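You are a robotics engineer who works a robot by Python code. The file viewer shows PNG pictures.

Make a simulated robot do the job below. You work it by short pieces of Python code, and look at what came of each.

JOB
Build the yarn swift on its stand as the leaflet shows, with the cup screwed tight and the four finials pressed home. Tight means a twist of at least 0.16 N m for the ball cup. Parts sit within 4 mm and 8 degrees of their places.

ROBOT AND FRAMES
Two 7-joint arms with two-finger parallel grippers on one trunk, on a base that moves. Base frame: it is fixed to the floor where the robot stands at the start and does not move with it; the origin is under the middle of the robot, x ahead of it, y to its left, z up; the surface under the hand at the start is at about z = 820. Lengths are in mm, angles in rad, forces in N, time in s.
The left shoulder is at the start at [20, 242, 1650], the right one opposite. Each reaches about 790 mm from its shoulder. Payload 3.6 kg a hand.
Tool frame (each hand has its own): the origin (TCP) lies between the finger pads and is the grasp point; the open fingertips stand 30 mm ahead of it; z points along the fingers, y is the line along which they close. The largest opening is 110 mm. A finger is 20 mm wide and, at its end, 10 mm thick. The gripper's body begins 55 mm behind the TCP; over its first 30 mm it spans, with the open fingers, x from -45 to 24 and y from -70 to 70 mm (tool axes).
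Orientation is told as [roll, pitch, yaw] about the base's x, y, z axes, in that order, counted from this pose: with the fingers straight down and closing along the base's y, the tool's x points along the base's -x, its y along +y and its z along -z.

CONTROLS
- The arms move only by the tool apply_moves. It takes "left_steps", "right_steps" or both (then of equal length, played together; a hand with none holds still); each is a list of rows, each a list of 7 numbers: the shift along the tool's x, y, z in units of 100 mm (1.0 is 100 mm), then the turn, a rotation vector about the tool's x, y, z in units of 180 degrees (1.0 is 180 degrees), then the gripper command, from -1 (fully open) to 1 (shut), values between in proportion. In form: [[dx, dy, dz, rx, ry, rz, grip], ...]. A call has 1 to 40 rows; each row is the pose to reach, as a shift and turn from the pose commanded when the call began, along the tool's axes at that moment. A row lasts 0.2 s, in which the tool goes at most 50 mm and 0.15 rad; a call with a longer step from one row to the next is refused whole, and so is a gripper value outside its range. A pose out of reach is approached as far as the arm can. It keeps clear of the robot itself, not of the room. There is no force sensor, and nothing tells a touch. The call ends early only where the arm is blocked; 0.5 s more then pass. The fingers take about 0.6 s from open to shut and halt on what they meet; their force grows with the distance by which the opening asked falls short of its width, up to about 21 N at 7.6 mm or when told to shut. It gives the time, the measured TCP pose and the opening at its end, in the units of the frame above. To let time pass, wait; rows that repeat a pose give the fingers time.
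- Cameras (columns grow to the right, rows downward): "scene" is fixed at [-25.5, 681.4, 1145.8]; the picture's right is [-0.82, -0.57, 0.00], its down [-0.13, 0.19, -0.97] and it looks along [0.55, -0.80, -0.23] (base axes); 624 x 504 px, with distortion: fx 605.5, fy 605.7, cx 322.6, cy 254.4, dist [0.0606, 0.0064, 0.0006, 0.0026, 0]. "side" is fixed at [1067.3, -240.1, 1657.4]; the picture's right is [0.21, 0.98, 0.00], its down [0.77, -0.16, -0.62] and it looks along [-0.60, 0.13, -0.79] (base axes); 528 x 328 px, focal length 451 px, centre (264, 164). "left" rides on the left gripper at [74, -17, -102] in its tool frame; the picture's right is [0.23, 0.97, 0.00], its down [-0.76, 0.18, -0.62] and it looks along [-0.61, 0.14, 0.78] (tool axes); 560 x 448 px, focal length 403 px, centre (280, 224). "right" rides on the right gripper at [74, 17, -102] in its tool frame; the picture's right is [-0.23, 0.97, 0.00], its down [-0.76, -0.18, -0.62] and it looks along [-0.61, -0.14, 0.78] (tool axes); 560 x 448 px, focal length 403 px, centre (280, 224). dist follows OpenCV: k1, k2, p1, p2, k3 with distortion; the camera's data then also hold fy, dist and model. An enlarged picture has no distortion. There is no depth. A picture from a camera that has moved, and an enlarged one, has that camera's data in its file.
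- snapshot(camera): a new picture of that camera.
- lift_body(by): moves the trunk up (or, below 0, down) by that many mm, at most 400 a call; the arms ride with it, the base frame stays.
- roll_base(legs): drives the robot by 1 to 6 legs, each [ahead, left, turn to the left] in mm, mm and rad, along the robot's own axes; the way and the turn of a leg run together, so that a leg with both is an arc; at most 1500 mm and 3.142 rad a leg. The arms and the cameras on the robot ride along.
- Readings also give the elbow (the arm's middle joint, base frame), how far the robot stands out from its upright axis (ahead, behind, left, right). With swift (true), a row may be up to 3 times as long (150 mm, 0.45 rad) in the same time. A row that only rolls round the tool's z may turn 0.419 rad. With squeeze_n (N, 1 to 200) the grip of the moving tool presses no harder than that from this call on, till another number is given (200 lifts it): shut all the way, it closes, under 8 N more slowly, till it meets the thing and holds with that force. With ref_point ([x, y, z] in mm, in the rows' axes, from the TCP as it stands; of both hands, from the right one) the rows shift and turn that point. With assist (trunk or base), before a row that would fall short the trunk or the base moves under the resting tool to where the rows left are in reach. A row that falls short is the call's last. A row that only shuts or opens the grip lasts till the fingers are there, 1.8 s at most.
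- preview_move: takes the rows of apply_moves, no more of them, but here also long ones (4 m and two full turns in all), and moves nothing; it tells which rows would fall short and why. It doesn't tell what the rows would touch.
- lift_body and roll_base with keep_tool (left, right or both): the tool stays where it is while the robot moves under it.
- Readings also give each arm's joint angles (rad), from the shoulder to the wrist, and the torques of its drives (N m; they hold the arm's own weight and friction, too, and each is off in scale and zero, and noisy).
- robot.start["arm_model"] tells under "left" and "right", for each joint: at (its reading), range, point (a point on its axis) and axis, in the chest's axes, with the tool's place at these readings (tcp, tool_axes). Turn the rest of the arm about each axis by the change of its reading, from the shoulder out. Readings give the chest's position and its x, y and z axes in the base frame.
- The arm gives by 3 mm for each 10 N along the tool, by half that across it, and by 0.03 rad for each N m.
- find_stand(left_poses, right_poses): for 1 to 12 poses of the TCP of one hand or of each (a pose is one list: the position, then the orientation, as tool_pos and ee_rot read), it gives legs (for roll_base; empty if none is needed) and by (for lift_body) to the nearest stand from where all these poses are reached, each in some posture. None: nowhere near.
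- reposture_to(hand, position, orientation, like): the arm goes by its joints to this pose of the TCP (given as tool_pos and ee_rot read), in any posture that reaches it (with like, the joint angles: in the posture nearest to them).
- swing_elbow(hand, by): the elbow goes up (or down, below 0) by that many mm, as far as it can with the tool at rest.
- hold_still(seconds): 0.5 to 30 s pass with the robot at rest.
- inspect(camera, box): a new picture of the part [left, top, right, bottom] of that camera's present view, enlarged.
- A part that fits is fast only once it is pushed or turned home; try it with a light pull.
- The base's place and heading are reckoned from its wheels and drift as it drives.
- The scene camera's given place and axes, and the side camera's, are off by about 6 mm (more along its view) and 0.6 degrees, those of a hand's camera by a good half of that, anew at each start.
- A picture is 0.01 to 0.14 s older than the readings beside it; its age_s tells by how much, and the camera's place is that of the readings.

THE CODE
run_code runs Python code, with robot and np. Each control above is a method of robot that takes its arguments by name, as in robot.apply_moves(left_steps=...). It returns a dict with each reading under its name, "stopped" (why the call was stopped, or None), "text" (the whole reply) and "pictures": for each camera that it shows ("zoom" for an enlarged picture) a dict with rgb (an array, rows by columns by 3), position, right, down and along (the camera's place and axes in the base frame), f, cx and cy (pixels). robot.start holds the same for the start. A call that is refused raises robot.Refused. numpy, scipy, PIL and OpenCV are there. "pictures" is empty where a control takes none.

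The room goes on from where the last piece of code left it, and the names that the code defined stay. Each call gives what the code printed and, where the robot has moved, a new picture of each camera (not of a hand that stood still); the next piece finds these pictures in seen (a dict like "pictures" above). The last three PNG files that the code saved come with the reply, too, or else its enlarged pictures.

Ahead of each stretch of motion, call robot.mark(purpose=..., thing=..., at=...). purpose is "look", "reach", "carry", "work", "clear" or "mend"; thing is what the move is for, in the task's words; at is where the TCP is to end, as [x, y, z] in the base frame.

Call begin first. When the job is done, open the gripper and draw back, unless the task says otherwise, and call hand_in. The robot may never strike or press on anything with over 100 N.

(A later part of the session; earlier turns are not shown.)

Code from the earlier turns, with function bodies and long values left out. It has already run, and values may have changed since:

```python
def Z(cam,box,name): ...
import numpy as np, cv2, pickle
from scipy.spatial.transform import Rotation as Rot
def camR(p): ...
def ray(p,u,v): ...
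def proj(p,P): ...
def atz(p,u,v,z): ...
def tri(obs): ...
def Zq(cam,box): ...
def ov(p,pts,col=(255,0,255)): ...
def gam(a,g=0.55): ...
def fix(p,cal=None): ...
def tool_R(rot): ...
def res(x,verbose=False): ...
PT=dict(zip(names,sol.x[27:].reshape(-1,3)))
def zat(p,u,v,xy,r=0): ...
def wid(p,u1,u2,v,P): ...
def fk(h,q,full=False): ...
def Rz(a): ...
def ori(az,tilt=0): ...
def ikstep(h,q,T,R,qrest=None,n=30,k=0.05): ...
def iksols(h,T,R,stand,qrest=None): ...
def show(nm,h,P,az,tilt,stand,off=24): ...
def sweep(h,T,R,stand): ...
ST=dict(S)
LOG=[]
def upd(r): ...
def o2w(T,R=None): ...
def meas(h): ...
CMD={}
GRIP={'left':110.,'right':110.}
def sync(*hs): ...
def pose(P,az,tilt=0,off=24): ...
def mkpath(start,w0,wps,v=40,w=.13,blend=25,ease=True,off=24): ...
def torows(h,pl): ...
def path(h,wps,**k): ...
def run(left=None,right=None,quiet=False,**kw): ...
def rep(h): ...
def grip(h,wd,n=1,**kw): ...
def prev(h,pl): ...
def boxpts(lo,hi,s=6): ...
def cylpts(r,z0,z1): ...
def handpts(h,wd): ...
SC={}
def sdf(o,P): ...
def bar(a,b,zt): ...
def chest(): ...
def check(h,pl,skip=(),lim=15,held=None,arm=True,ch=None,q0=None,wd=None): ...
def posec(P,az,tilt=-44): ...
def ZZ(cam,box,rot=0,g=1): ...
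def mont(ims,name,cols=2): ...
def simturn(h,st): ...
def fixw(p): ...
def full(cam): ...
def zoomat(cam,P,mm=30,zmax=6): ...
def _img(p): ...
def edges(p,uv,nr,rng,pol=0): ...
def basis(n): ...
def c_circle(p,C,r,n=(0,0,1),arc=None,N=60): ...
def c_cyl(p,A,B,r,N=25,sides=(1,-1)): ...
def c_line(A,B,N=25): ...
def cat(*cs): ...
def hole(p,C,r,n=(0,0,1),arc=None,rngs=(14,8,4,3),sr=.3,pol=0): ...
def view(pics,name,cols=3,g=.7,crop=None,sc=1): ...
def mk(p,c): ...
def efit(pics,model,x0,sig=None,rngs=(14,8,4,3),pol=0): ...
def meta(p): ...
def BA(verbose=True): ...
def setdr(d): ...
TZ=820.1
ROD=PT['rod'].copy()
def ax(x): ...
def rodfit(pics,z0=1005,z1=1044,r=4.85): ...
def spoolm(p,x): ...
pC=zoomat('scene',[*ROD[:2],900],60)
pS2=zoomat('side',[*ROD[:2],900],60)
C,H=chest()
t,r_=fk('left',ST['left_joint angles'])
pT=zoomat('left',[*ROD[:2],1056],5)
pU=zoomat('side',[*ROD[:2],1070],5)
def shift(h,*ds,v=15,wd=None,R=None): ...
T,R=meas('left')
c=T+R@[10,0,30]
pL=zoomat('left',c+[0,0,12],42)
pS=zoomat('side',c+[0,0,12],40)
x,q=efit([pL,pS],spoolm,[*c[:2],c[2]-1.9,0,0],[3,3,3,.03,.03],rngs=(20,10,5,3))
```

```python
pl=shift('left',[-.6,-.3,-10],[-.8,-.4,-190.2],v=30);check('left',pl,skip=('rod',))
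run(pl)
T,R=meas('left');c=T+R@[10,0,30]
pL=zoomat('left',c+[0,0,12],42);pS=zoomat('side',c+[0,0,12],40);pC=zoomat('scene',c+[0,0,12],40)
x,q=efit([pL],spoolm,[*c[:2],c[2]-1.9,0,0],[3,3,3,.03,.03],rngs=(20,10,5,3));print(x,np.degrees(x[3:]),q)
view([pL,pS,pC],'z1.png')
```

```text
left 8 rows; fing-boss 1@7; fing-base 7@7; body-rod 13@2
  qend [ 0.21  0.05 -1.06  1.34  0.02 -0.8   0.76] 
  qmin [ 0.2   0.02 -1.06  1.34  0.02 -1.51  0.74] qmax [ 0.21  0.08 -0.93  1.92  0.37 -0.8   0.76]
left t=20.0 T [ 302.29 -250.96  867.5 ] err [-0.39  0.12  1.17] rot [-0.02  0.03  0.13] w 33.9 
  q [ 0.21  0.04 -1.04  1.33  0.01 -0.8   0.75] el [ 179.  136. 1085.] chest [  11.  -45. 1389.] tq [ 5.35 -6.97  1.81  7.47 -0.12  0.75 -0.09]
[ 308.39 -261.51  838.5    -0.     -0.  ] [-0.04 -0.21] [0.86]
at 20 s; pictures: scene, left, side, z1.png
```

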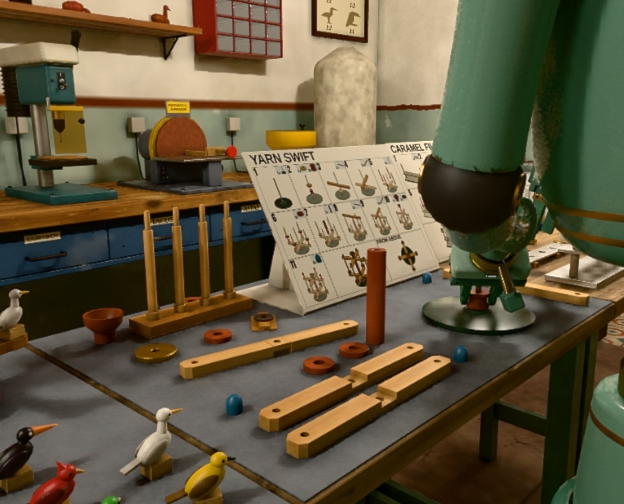

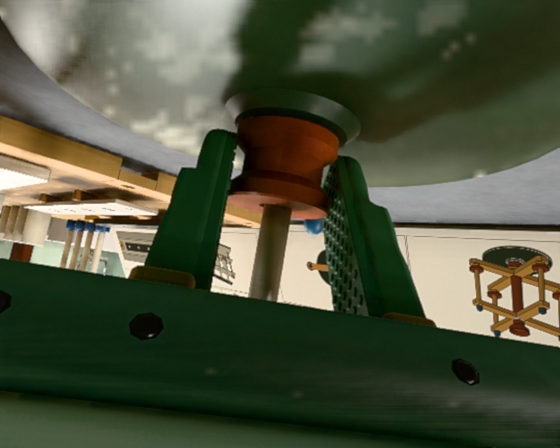

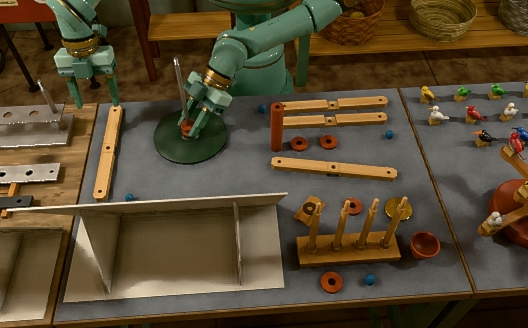

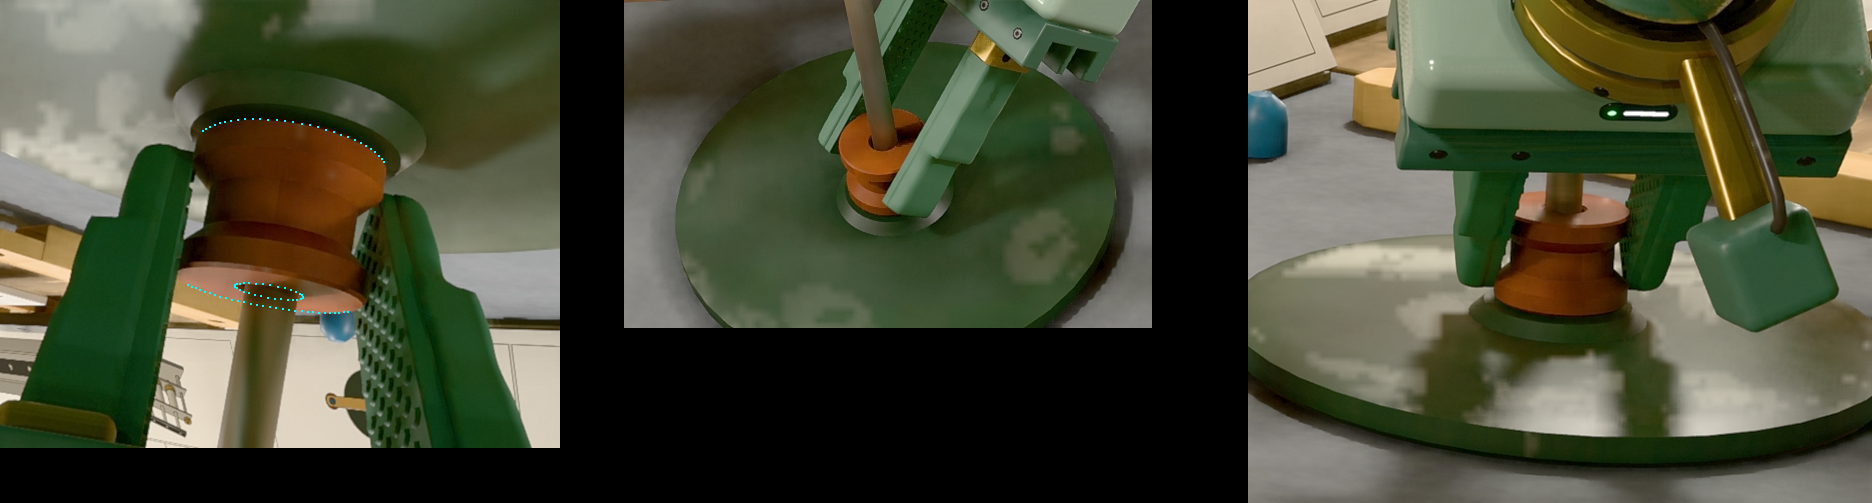

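```python
SC['spool']=('cyl',ROD,18,836,863)
robot.mark(purpose='clear',thing='spool',at=[280,-215,890])
grip('left',56,quiet=True)
g=posec([*PT['brass'][:2],822.6],175)
pl=path('left',[(*posec([290,-230,858],120),66),(*posec([315,-185,995],128),80),(*posec([470,10,1000],152),80),(*posec([610,153,880],175),80),(*g,80,20)])
check('left',pl,skip=('table',))
robot.mark(purpose='reach',thing='brass disc',at=g[0].round().tolist())
```

```text
left 21 rows; fing-boss 8@0; fing-base 10@0; fing-brass 12@20; fing-spool 12@0
  qend [ 0.18  0.47 -0.32  1.15  0.17 -0.62  0.89] 
  qmin [-0.07  0.1  -1.04  1.15  0.03 -1.48  0.75] qmax [ 0.18  0.57 -0.27  2.21  0.47 -0.62  0.94]
at 21 s; pictures: scene, left, side
```

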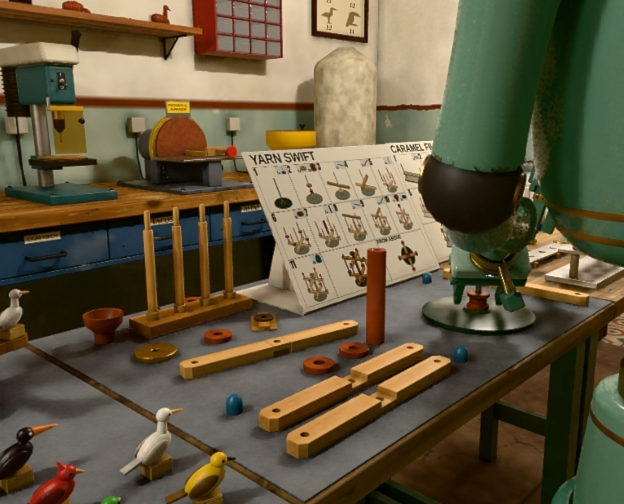

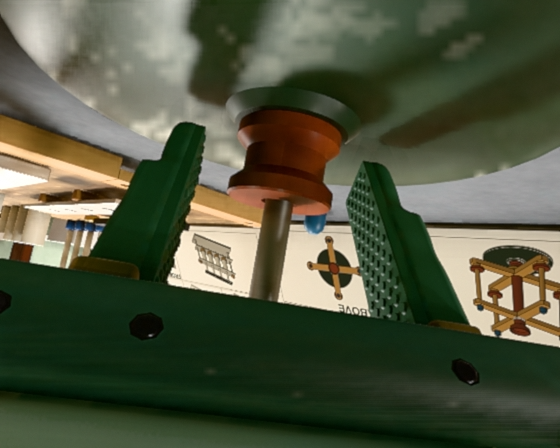

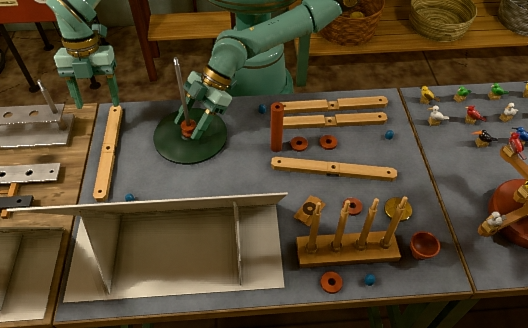

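```python
pl=path('left',[(*posec([290,-230,858],120),66),(*posec([315,-185,995],128),80),(*posec([470,10,1000],152),80),(*posec([605,153,885],175),80),(*posec([*PT['brass'][:2],845],175),80)])
run(pl)
p=zoomat('left',PT['brass'],36)
def discm(R_,H_,rh,ch=.8):
    return lambda p,x:cat(c_circle(p,x[:3]+ax(x)*ch,R_,ax(x),(-60,60),30),c_circle(p,x[:3]+ax(x)*H_,rh,ax(x),None,30),c_circle(p,x[:3]+ax(x)*H_,R_-ch,ax(x),(120,240),30))
pS=zoomat('side',PT['brass'],36);pC=zoomat('scene',PT['brass'],36)
x,q=efit([p],discm(28,8,6.3),[*PT['brass'][:2],TZ,0,0],[3,3,2,.001,.001],rngs=(20,10,5,3));print(x,q)
x,q=efit([pS,pC],discm(28,8,6.3),[*PT['brass'][:2],TZ,0,0],[3,3,2,.001,.001],rngs=(10,5,3));print(x,q)
view([p,pS,pC],'z1.png')
```

```text
left t=25.7 T [604.55 155.21 871.1 ] err [ 0.32  0.66 -2.43] rot [-0.2   0.07 -0.03] w 80.5 
  q [ 0.15  0.5  -0.3   1.27  0.23 -0.72  0.89] el [ 229.  283. 1113.] chest [  11.  -45. 1388.] tq [ 7.49  5.69  4.73  5.45 -0.24  0.25 -0.11]
[613.23 154.47 821.69  -0.    -0.  ] [0.79]
[616.36 154.94 820.72  -0.     0.  ] [0.44, 0.54]
at 26 s; pictures: scene, left, side, z1.png
```

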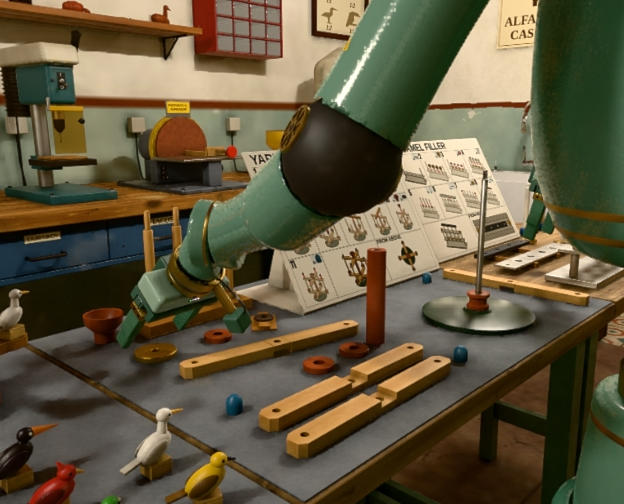

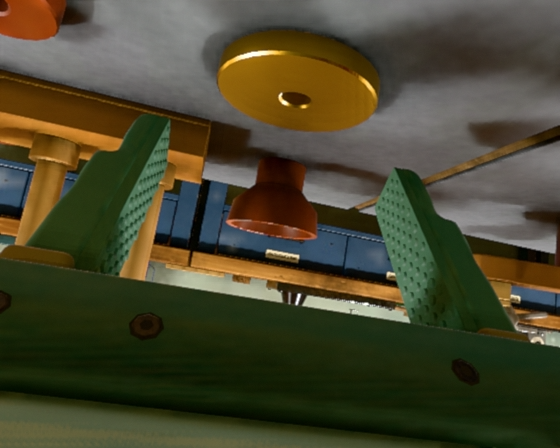

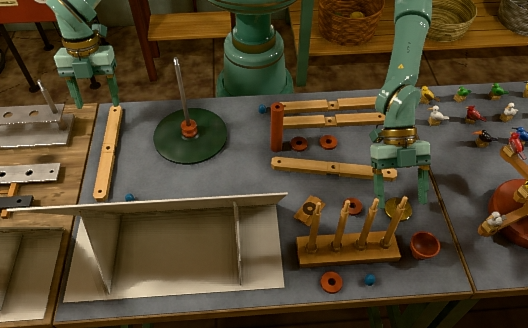

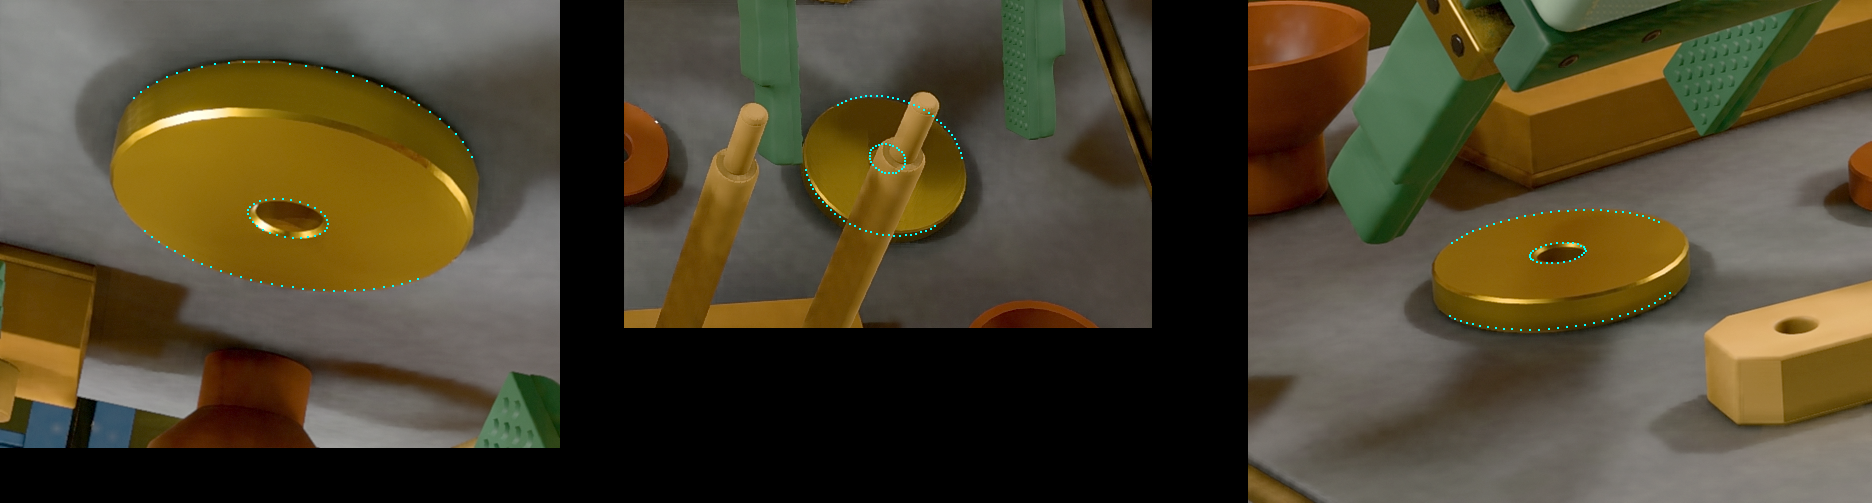

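```python
for pp in(p,pS,pC): pp['marks']=[]
for R_ in(28.5,29,29.5):
    print(R_,*efit([p],discm(R_,8,6.3),[*PT['brass'][:2],TZ,0,0],[3,3,2,.001,.001],rngs=(10,5,3)),*efit([pS,pC],discm(R_,8,6.3),[*PT['brass'][:2],TZ,0,0],[3,3,2,.001,.001],rngs=(5,3)))
x,q=efit([p],discm(29,8,6.3),[*PT['brass'][:2],TZ,0,0],[3,3,2,.001,.001],rngs=(10,5,3))
def corner(h): T,R=meas(h);return T+R@[10,0,30]
print(corner('left'))
d=np.array([x[0],x[1],x[2]+1.8])-corner('left');print(d)
if np.abs(d[:2]).max()<4 and -24<d[2]<-17:
    run(shift('left',d,v=14,wd=74),quiet=True);grip('left',0);print(corner('left'))
```

```text
28.5 [615.2  154.54 820.73  -0.    -0.  ] [0.84] [617.24 153.63 820.17  -0.     0.  ] [0.6, 0.73]
29 [617.17 154.63 819.76  -0.    -0.  ] [0.88] [617.33 153.69 820.05  -0.     0.  ] [0.68, 0.83]
29.5 [619.09 154.7  818.81   0.    -0.  ] [0.88] [617.68 153.59 819.89   0.    -0.  ] [0.51, 0.67]
[618.11 153.92 842.56]
[ -0.94   0.71 -21.  ]
left t=27.7 T [603.54 156.   852.7 ] err [0.25 0.74 0.17] rot [-0.05 -0.06 -0.04] w 54.6 
  q [ 0.17  0.47 -0.31  1.17  0.17 -0.63  0.88] el [ 232.  275. 1112.] chest [  11.  -45. 1388.] tq [ 7.24  5.57  4.34  4.94 -0.18  0.33 -0.17]
[617.16 154.78 824.19]
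at 28 s; pictures: scene, left, side
```

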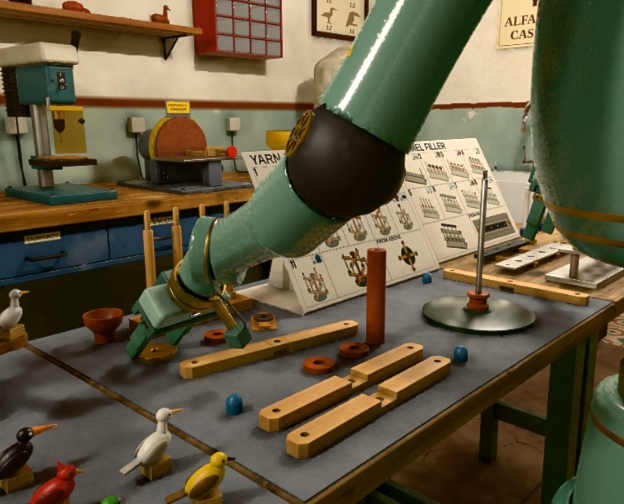

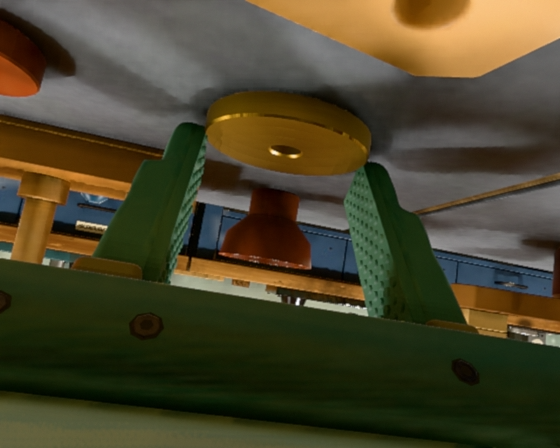

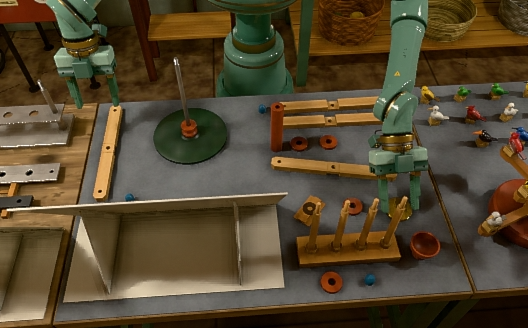

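```python
p=zoomat('left',[617.3,154,824],34);pC=zoomat('scene',[617.3,175,826],10)
x,q=efit([p],discm(29,8,6.3),[617.3,154.5,TZ,0,0],[3,3,2,.03,.03],rngs=(10,5,3));print(x,np.degrees(x[3:]),q,corner('left'))
view([p,pC],'z1.png')
for l in LOG[-4:]: print(l['clock'],l['left_tool_pos'],l['left_ee_rot'],l['left_joint angles'],l['chest position'])
```

```text
[617.15 153.74 820.73  -0.01  -0.  ] [-0.49 -0.03] [0.83] [617.16 154.78 824.19]
21.4 [300.1, -254.2, 867.9] [-0.002, -0.766, -1.056] [0.206, 0.04, -1.044, 1.335, 0.016, -0.801, 0.749] [10.9, -45.0, 1388.8]
25.7 [606.9, 148.8, 871.1] [-0.005, -0.767, -0.096] [0.147, 0.496, -0.298, 1.269, 0.232, -0.716, 0.892] [10.9, -44.8, 1388.2]
26.7 [606.2, 149.5, 852.8] [-0.002, -0.767, -0.099] [0.169, 0.466, -0.307, 1.171, 0.175, -0.63, 0.88] [10.9, -44.8, 1388.2]
27.7 [605.9, 149.6, 852.7] [-0.001, -0.769, -0.099] [0.168, 0.466, -0.307, 1.171, 0.171, -0.632, 0.88] [11.0, -44.8, 1388.2]
at 28 s; pictures: z1.png
```

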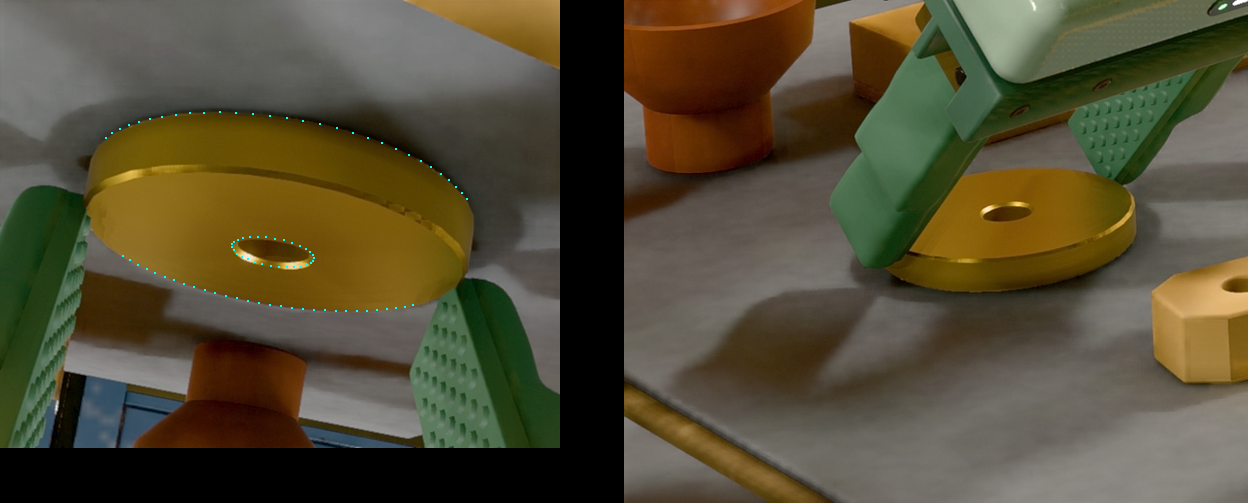

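```python
def fkw(h,l):
    t,r_=fk(h,l[h+'_joint angles']);H=np.array(l['chest axes']).T;return o2w(np.array(l['chest position'])+H@t,H@r_)
for l in LOG[3:]: print(l['clock'],o2w(l['left_tool_pos'])-fkw('left',l)[0])
robot.mark(purpose='mend',thing='brass disc',at=(CMD['left'][0]-[0,0,3]).round().tolist())
T,R=CMD['left']
run([(T,R,68),(T,R,68),(T+[0,-.5,-3.0],R,68),(T+[0,-.5,-3.0],R,68)]);grip('left',0);print(corner('left'))
p=zoomat('left',[617.3,154,824],34);pC=zoomat('scene',[617.3,175,826],10)
x,q=efit([p],discm(29,8,6.3),[617.3,154.5,TZ,0,0],[3,3,2,.03,.03],rngs=(10,5,3));print(x,np.degrees(x[3:]),q,corner('left'))
view([p,pC],'z1.png')
```

```text
9.9 [ 1.27 -1.89 -0.54]
11.5 [ 1.8   1.65 -0.94]
12.4 [ 1.28  1.56 -1.09]
16.1 [0.11 1.42 0.11]
17.4 [1.05 1.52 0.11]
20.0 [-0.56  0.95  0.09]
21.4 [ 0.46  1.74 -0.1 ]
25.7 [ 1.35  0.48 -1.17]
26.7 [0.6  0.97 0.05]
27.7 [0.65 0.32 0.42]
left t=28.9 T [602.76 154.49 849.9 ] err [-0.53 -0.27  0.37] rot [-0.09 -0.05 -0.08] w 68.8 
  q [ 0.17  0.46 -0.31  1.16  0.16 -0.62  0.88] el [ 231.  268. 1109.] chest [  11.  -45. 1388.] tq [ 8.23  6.09  4.09  5.12 -0.14  0.29 -0.17]
left t=29.9 T [602.95 154.79 849.7 ] err [-0.33  0.03  0.17] rot [-0.09 -0.05 -0.08] w 54.8 
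  q [ 0.17  0.46 -0.31  1.15  0.16 -0.62  0.88] el [ 230.  270. 1113.] chest [  11.  -45. 1388.] tq [ 7.71  5.32  3.87  4.95 -0.09  0.26 -0.16]
[616.57 153.54 821.19]
[615.85 154.76 820.23  -0.01  -0.  ] [-0.6  -0.11] [0.78] [616.57 153.54 821.19]
at 30 s; pictures: scene, left, side, z1.png
```

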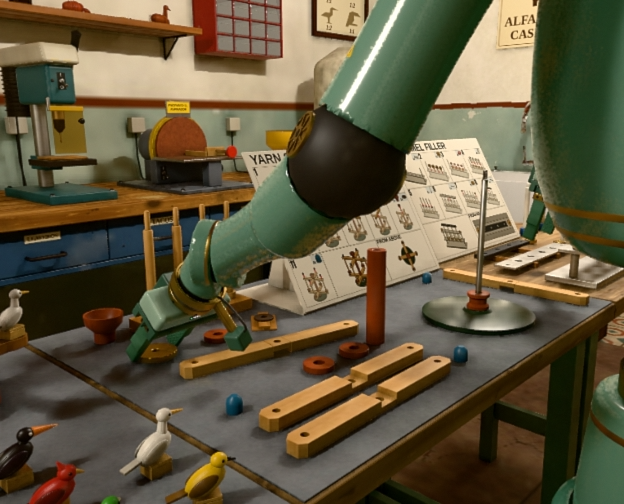

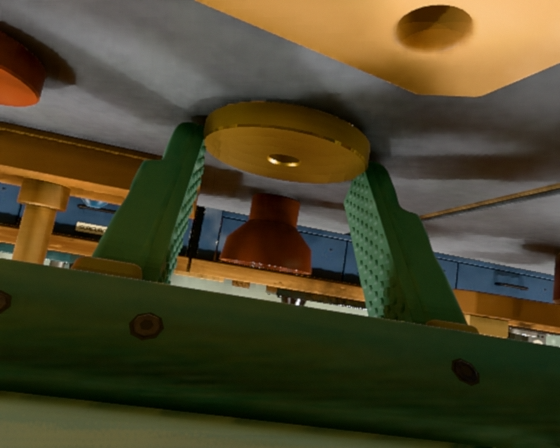

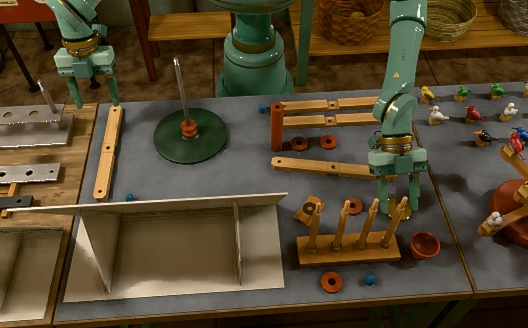

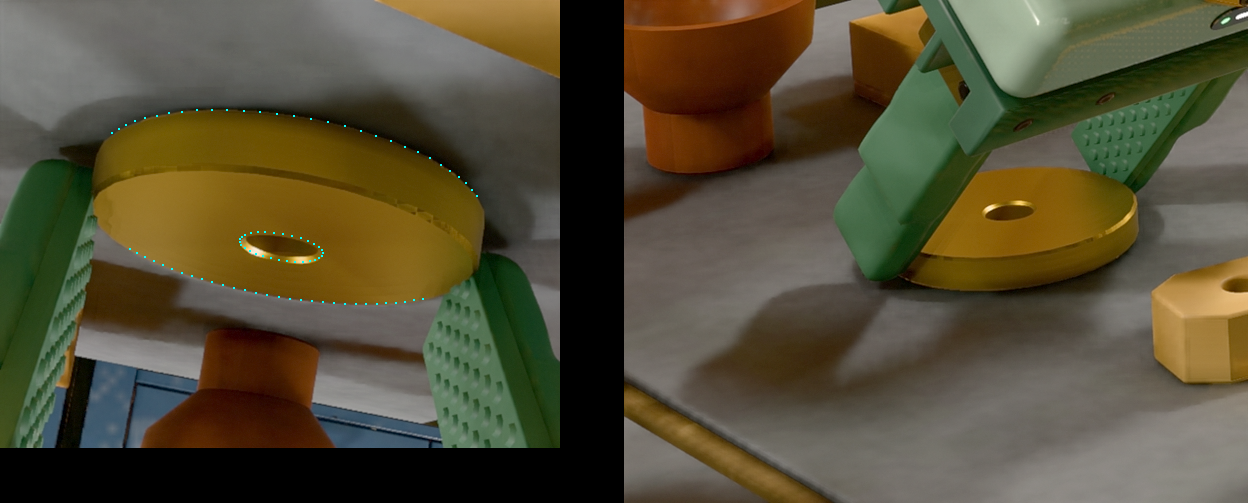

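```python
del SC['brass']
robot.mark(purpose='carry',thing='brass disc',at=posec([*ROD[:2],864],120)[0].round().tolist())
run(path('left',[posec([612,152,860],174)],v=20))
c=corner('left');p=zoomat('left',c+[0,0,3],34)
x,q=efit([p],discm(29,8,6.3),[*c[:2],c[2]-1,0,0],[3,3,2,.05,.05],rngs=(14,10,5,3));print(x-np.r_[c,0,0],np.degrees(x[3:]),q)
if q[0]>.6 and abs(x[2]-c[2]+1)<1.2:
    pl=path('left',[posec([570,110,950],165),posec([430,-90,1055],137),posec([335,-240,1092],120),posec([309.3,-262,1075],120)],v=36)
    check('left',pl);run(pl)
    c=corner('left');pL=zoomat('left',c+[0,0,-10],42);pS=zoomat('side',c+[0,0,-10],40)
    x,q=efit([pL,pS],discm(29,8,6.3),[*c[:2],c[2]-1,0,0],[3,3,2,.05,.05],rngs=(14,10,5,3));print(x,np.degrees(x[3:]),q,c)
    print('rod',*rodfit([pL,pS],1025,1044));view([pL,pS],'z1.png')
else: view([p],'z1.png')
```

```text
left t=30.8 T [598.85 155.55 888.2 ] err [ 0.42  2.12 -0.33] rot [0.12 0.33 0.28] w 54.8 
  q [ 0.12  0.53 -0.3   1.36  0.27 -0.78  0.92] el [ 225.  294. 1117.] chest [  11.  -45. 1389.] tq [ 8.67  6.51  5.23  5.42 -0.42  0.53 -0.22]
[-1.26 -0.66 -0.26 -0.01 -0.  ] [-0.29 -0.27] [0.86]
left 18 rows; fing-rod 14@17
  qend [ 0.32  0.01 -0.96  2.05  0.55 -1.79  0.92] 
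  qmin [ 0.    0.01 -0.96  1.46  0.31 -1.84  0.9 ] qmax [ 0.33  0.65 -0.29  2.25  0.66 -0.83  0.93]
left t=34.8 T [ 302.16 -248.36 1103.1 ] err [-0.32  1.82 -0.43] rot [ 0.11 -0.08 -0.17] w 54.8 
  q [ 0.32  0.01 -0.96  2.05  0.55 -1.79  0.92] el [ 207.  111. 1096.] chest [  11.  -45. 1389.] tq [ 6.76 -5.46  3.28  6.89 -0.25  0.53 -0.2 ]
[ 308.89 -259.72 1073.23    0.     -0.  ] [ 0.07 -0.24] [0.74, 0.58] [ 308.99 -260.14 1074.56]
rod [ 310.19 -261.32    4.89] [0.96, 1.0]
at 35 s; pictures: scene, left, side, z1.png
```

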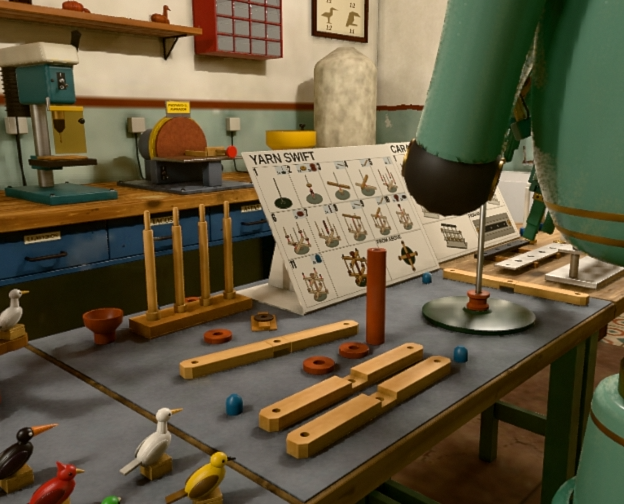

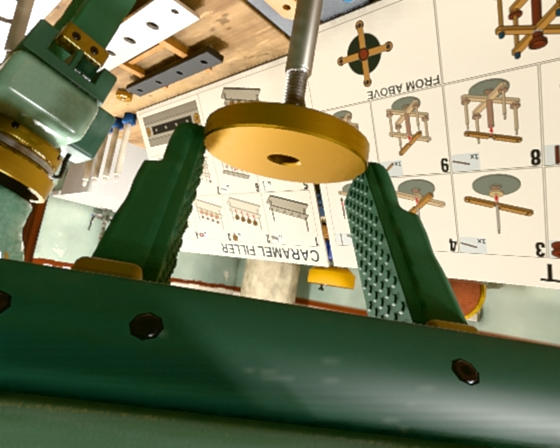

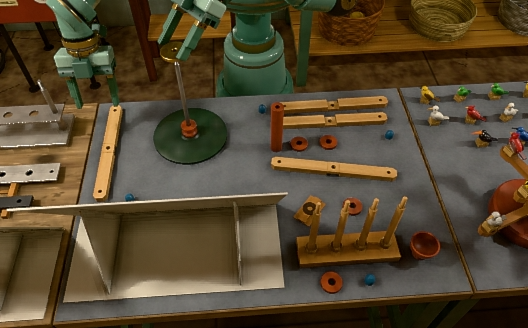

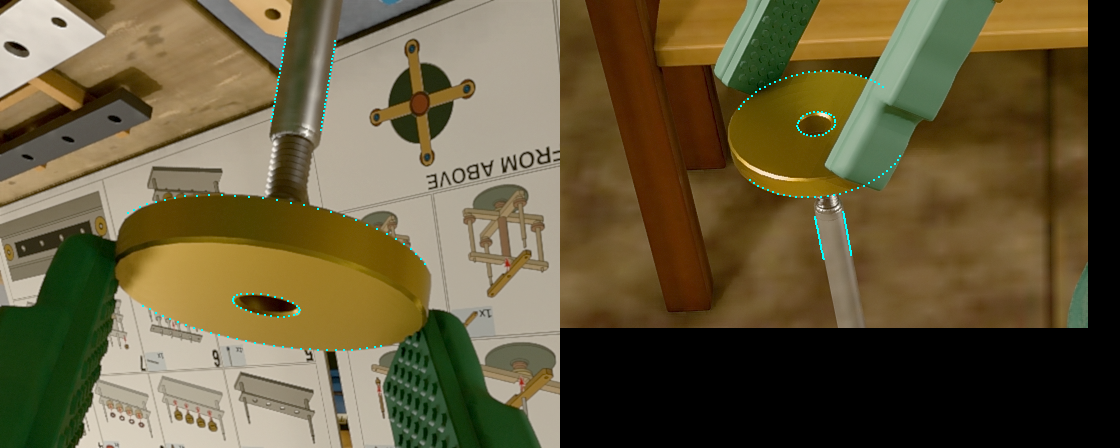

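```python
run(shift('left',[1.0,-1.3,-5],[1.0,-1.3,-40],v=12))
c=corner('left');pL=zoomat('left',c+[0,0,-5],42);pS=zoomat('side',c+[0,0,-5],40)
x,q=efit([pL,pS],discm(29,8,6.3),[*c[:2],c[2]-1,0,0],[3,3,2,.05,.05],rngs=(14,10,5,3));print(x,np.degrees(x[3:]),q,c)
xr,qr=rodfit([pL,pS],c[2]-42,c[2]-26);print('rod',xr,qr);view([pL,pS],'z1.png')
d=xr[:2]-x[:2]
if q[0]>.55 and np.abs(np.degrees(x[3:])).max()<3 and np.abs(d).max()<1.5 and abs(x[2]-c[2]+1)<1.5:
    d*=.6;dz=862.8-x[2];print(d,dz)
    run(shift('left',[*d,-10],[*d,dz],v=28))
    c=corner('left');pL=zoomat('left',c+[0,0,-5],42);pC=zoomat('scene',c,40)
    x,q=efit([pL],discm(29,8,6.3),[*c[:2],c[2]-1,0,0],[3,3,2,.05,.05],rngs=(14,10,5,3));print(x,np.degrees(x[3:]),q,c);view([pL,pC],'z2.png')
```

```text
left t=36.3 T [ 302.88 -250.25 1062.7 ] err [-0.59  1.23 -0.83] rot [ 0.22  0.08 -0.08] w 54.8 
  q [ 0.3   0.06 -1.    1.97  0.46 -1.61  0.89] el [ 210.  131. 1092.] chest [  10.  -44. 1389.] tq [ 7.71 -5.34  3.39  6.25 -0.55  0.67 -0.19]
[ 309.08 -260.54 1033.81    0.01   -0.01] [ 0.44 -0.64] [0.74, 0.41] [ 309.65 -261.97 1034.12]
rod [ 310.17 -261.4     4.88] [0.98, 1.0]
[ 0.65 -0.51] -171.01207590190256
left t=38.3 T [ 302.17 -249.06  892.9 ] err [-1.96  2.94  0.39] rot [ 0.22  0.08 -0.19] w 54.8 
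  q [ 0.29  0.11 -1.16  1.45  0.1  -0.92  0.88] el [ 205.  147. 1087.] chest [  11.  -44. 1390.] tq [ 8.95 -6.25  4.6   7.17 -0.65  0.63 -0.2 ]
[ 309.21 -261.36  862.22   -0.     -0.  ] [-0.04 -0.25] [0.74] [ 308.91 -260.79  864.32]
at 38 s; pictures: scene, left, side, z1.png, z2.png
```

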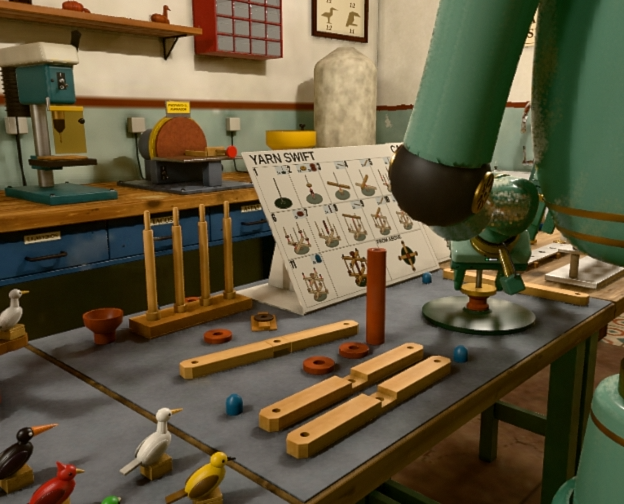

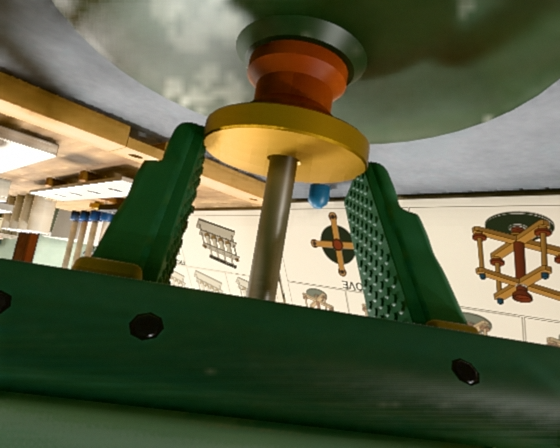

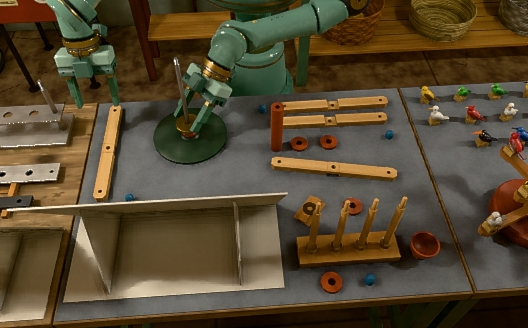

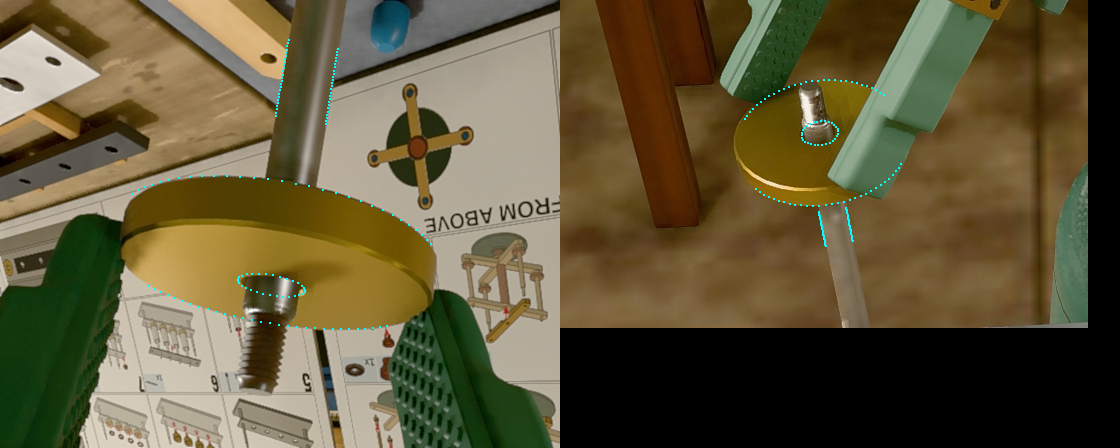

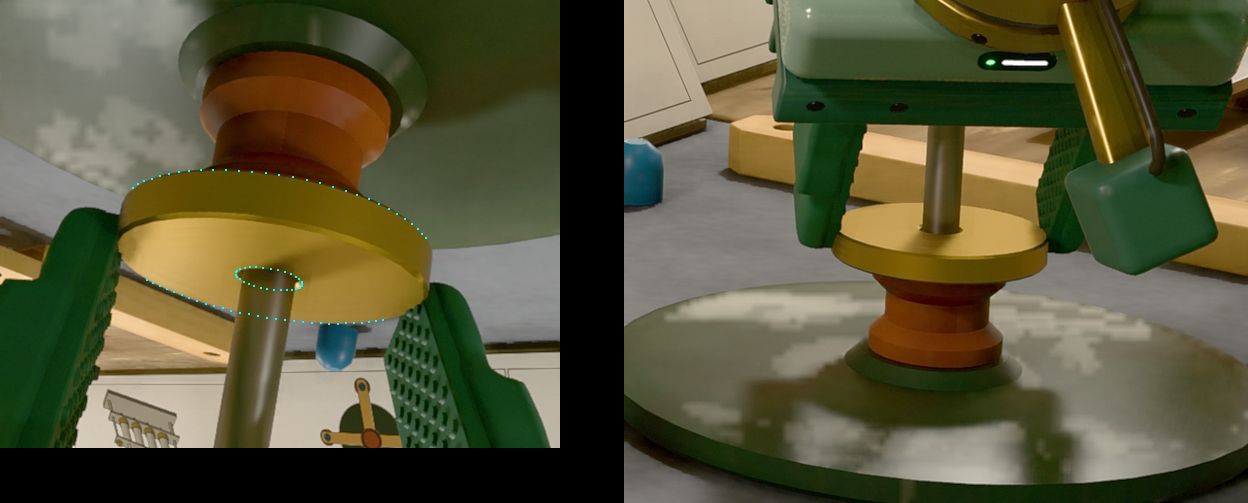

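```python
SC['brass']=('cyl',ROD,29,862,871)
def bias(h,d): CMD[h]=(CMD[h][0]+np.array(d,float),CMD[h][1])
bias('left',[-.2,1.3,-.2])
robot.mark(purpose='clear',thing='brass disc',at=[280,-210,910])
grip('left',78,quiet=True)
def baraz(a,b): d=PT[a]-PT[b];return np.degrees(np.arctan2(d[1],d[0]))
def ev(az): return np.array([np.cos(np.radians(az)),np.sin(np.radians(az)),0])
azU=baraz('U1l','U1r');cU=(PT['U1l']+PT['U1r'])/2;print(azU,cU)
gp=cU+52*ev(azU)
pl=path('left',[(*posec([283,-216,885],120),78),(*posec([285,-90,915],103,-30),60),(*posec([gp[0]-3,gp[1]-20,900],azU,-15),44),(*posec([*gp[:2],856],azU,-15),44)])
check('left',pl)
robot.mark(purpose='reach',thing='lower notch-up arm',at=posec([*gp[:2],822],azU,-15)[0].round().tolist())
run(pl)
pS=zoomat('side',[*ROD[:2],900],60);pC=zoomat('scene',[*ROD[:2],900],60)
print('rod',*rodfit([pS,pC],885,940))
p=zoomat('left',[*cU[:2],828],25);print(hole(p,[*cU[:2],828.1],5.5,rngs=(20,10,5,3)));view([p,pS,pC],'z1.png',sc=.8)
```

```text
82.61343358188515 [286.13 109.06 836.13]
left 13 rows; fing-brass 8@0
  qend [ 0.28  1.22 -1.34  2.03  0.9  -0.78 -0.09] 
  qmin [ 0.18  0.16 -1.34  1.54  0.09 -1.23 -0.09] qmax [ 0.32  1.24 -1.15  2.2   0.93 -0.78  0.9 ]
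left t=42.0 T [293.1  157.26 888.2 ] err [ 0.54 -1.49  0.63] rot [-0.18  0.02  0.2 ] w 44.2 
  q [ 0.27  1.22 -1.32  2.04  0.9  -0.79 -0.08] el [ 260.  423. 1259.] chest [  12.  -43. 1388.] tq [ 2.94  8.13  4.35  4.26  0.    0.14 -0.11]
rod [ 308.27 -261.39    4.95] [1.0, 0.98]
(array([286.13, 110.63, 828.1 ]), np.float64(5.508561127897059), 1.0)
at 42 s; pictures: scene, left, side, z1.png
```

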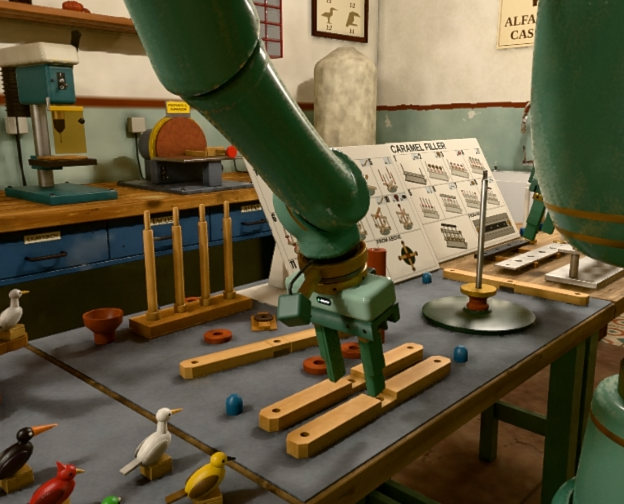

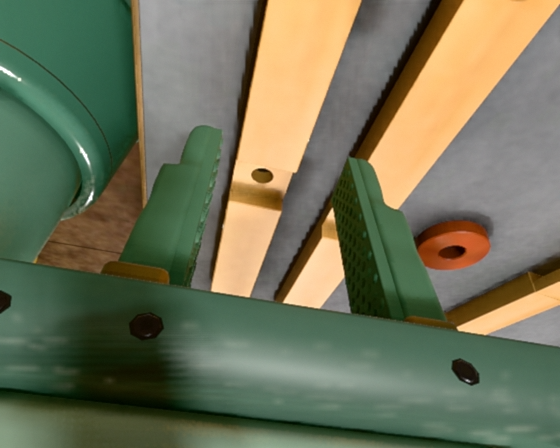

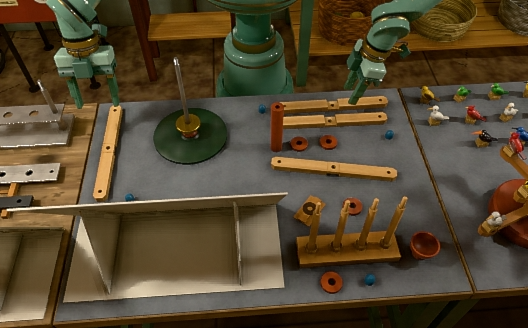

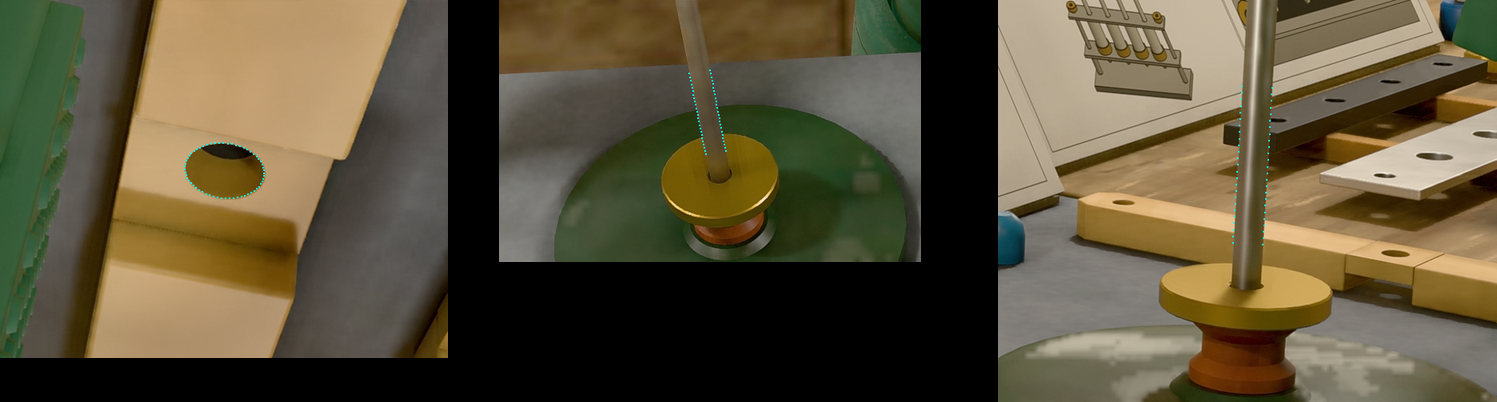

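```python
def other(h):
    "the other hand as an obstacle"
    T,R=meas(h);SC['oh_body']=('box',T+R@[-8,0,-90],R,np.array([38,64,60]));SC['oh_fing']=('box',T+R@[0,0,-12],R,np.array([13,GRIP[h]/2+15,43]))
    SC['oh_wrist']=('box',T+R@[0,0,-195],R,np.array([55,55,50]));SC['oh_cam']=('box',T+R@[82,0,-113],R,np.array([22,38,22]))
other('right')
run(path('left',[(*posec([*gp[:2],821.8],azU,-15),42)],v=16),quiet=True);grip('left',0)
T,R=CMD['left'];loc=lambda P:(np.array(P)-T)@R
HB=loc(boxpts([-141,-14,0],[141,14,16])@Rz(np.radians(azU)).T+[*cU[:2],TZ]);del SC['U1']
AZX=112.
def barpose(C,az,zb,s=52,dz=1.7): return posec([*(np.array([C[0],C[1],0])+s*ev(az))[:2],zb+dz],az,-15)
pl=path('left',[barpose(cU,azU,880),barpose([325,20],92,1010),barpose([330,-110],105,1095),barpose([311,-245],AZX,1092),barpose(ROD,AZX,1075)])
check('left',pl,held=HB,lim=25)
```

```text
left t=44.3 T [292.18 159.65 852.1 ] err [-0.39  0.9  -1.27] rot [-0.22  0.14  0.11] w 27.3 
  q [ 0.25  1.14 -1.33  1.9   0.87 -0.73 -0.14] el [ 259.  410. 1240.] chest [  12.  -43. 1388.] tq [ 3.28  7.94  4.12  4.15 -0.06  0.12 -0.1 ]
left 15 rows; held-table 7@0; fing-table 9@0; held-rod 14@14; held-U2 24@0
  qend [ 1.03  0.15 -1.37  1.94  1.57 -2.06  1.51] 
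  qmin [ 0.26  0.15 -1.37  1.94  0.89 -2.09 -0.1 ] qmax [ 1.06  1.29 -1.16  2.46  1.68 -0.77  1.54]
at 44 s; pictures: scene, left, side
```

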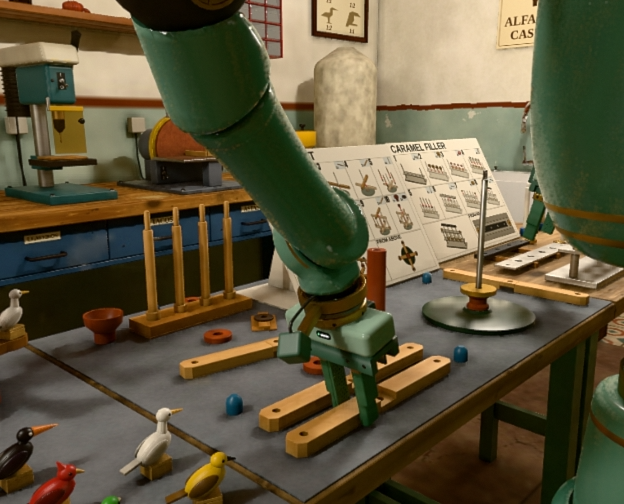

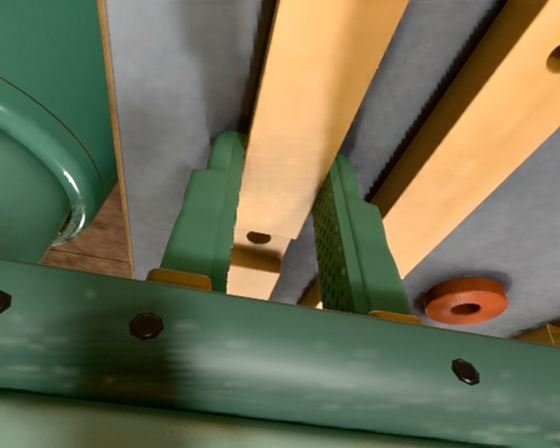

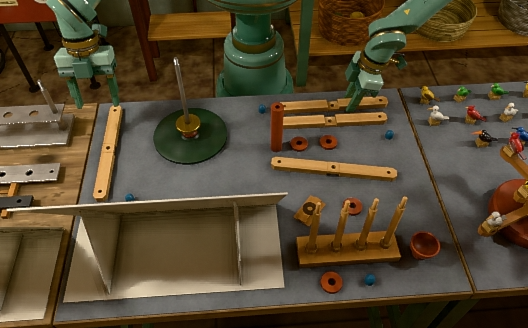

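```python
robot.mark(purpose='carry',thing='lower notch-up arm',at=barpose(ROD,AZX,871)[0].round().tolist())
run(pl)
def barR(x): return Rot.from_euler('ZYX',x[3:6]).as_matrix()
def barm(kind):
    def m(p,x):
        R=barR(x);W=lambda *a:x[:3]+R@np.array(a,float);n=R[:,2];cs=[]
        side=np.sign((p['position']-x[:3])@R[:,1])
        cs.append(c_circle(p,W(0,0,8 if kind=='U' else 16),5.5,n,None,40))
        for s in(1,-1):
            cs.append(c_circle(p,W(125*s,0,16),4.58,n,None,30))
            cs.append(c_line(W(18*s,-14*side,16),W(128*s,-14*side,16),30))
            if abs((p['position']-x[:3])@R[:,1])>60: cs.append(c_line(W(18*s,14*side,0),W(128*s,14*side,0),30))
            else: cs.append(c_line(W(18*s,14*side,16),W(128*s,14*side,16),30))
        return cat(*cs)
    return m
def barfit(kind,C,az,cams=('side','scene'),hand=None,rngs=(16,8,4,3),mm=28,sig=[3,3,3,.02,.02,.02],pitch=0):
    pics=[]
    for c in cams:
        for s in(-115,0,115):
            p=zoomat(c,np.array(C)+s*ev(az)+[0,0,10],mm)
            if p is not None: pics.append(p)
    if hand:
        p=zoomat(hand,np.array(C)+[0,0,10],25)
        if p is not None: pics.append(p)
    x,q=efit(pics,barm(kind),[*C,np.radians(az),pitch,0],sig,rngs);print('bar',x[:3],np.degrees(x[3:]),q);return x,pics
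x,pics=barfit('U',[*ROD[:2],1075],AZX,hand='left');view(pics,'z1.png',cols=4,sc=.7)
```

```text
left t=47.8 T [ 287.77 -215.43 1107.6 ] err [-1.76 -0.38 -0.67] rot [-0.19 -0.32 -0.25] w 27.3 
  q [ 1.07  0.16 -1.4   1.95  1.57 -2.02  1.51] el [ 379.   91. 1237.] chest [  12.  -43. 1388.] tq [10.95 -1.99  7.66  3.46 -0.14  0.04 -0.19]
bar [ 307.52 -260.94 1077.29] [111.73   0.1   -2.45] [0.34, 0.51, 0.25, 0.75, 0.72, 0.72, 0.05]
at 48 s; pictures: scene, left, side, z1.png
```

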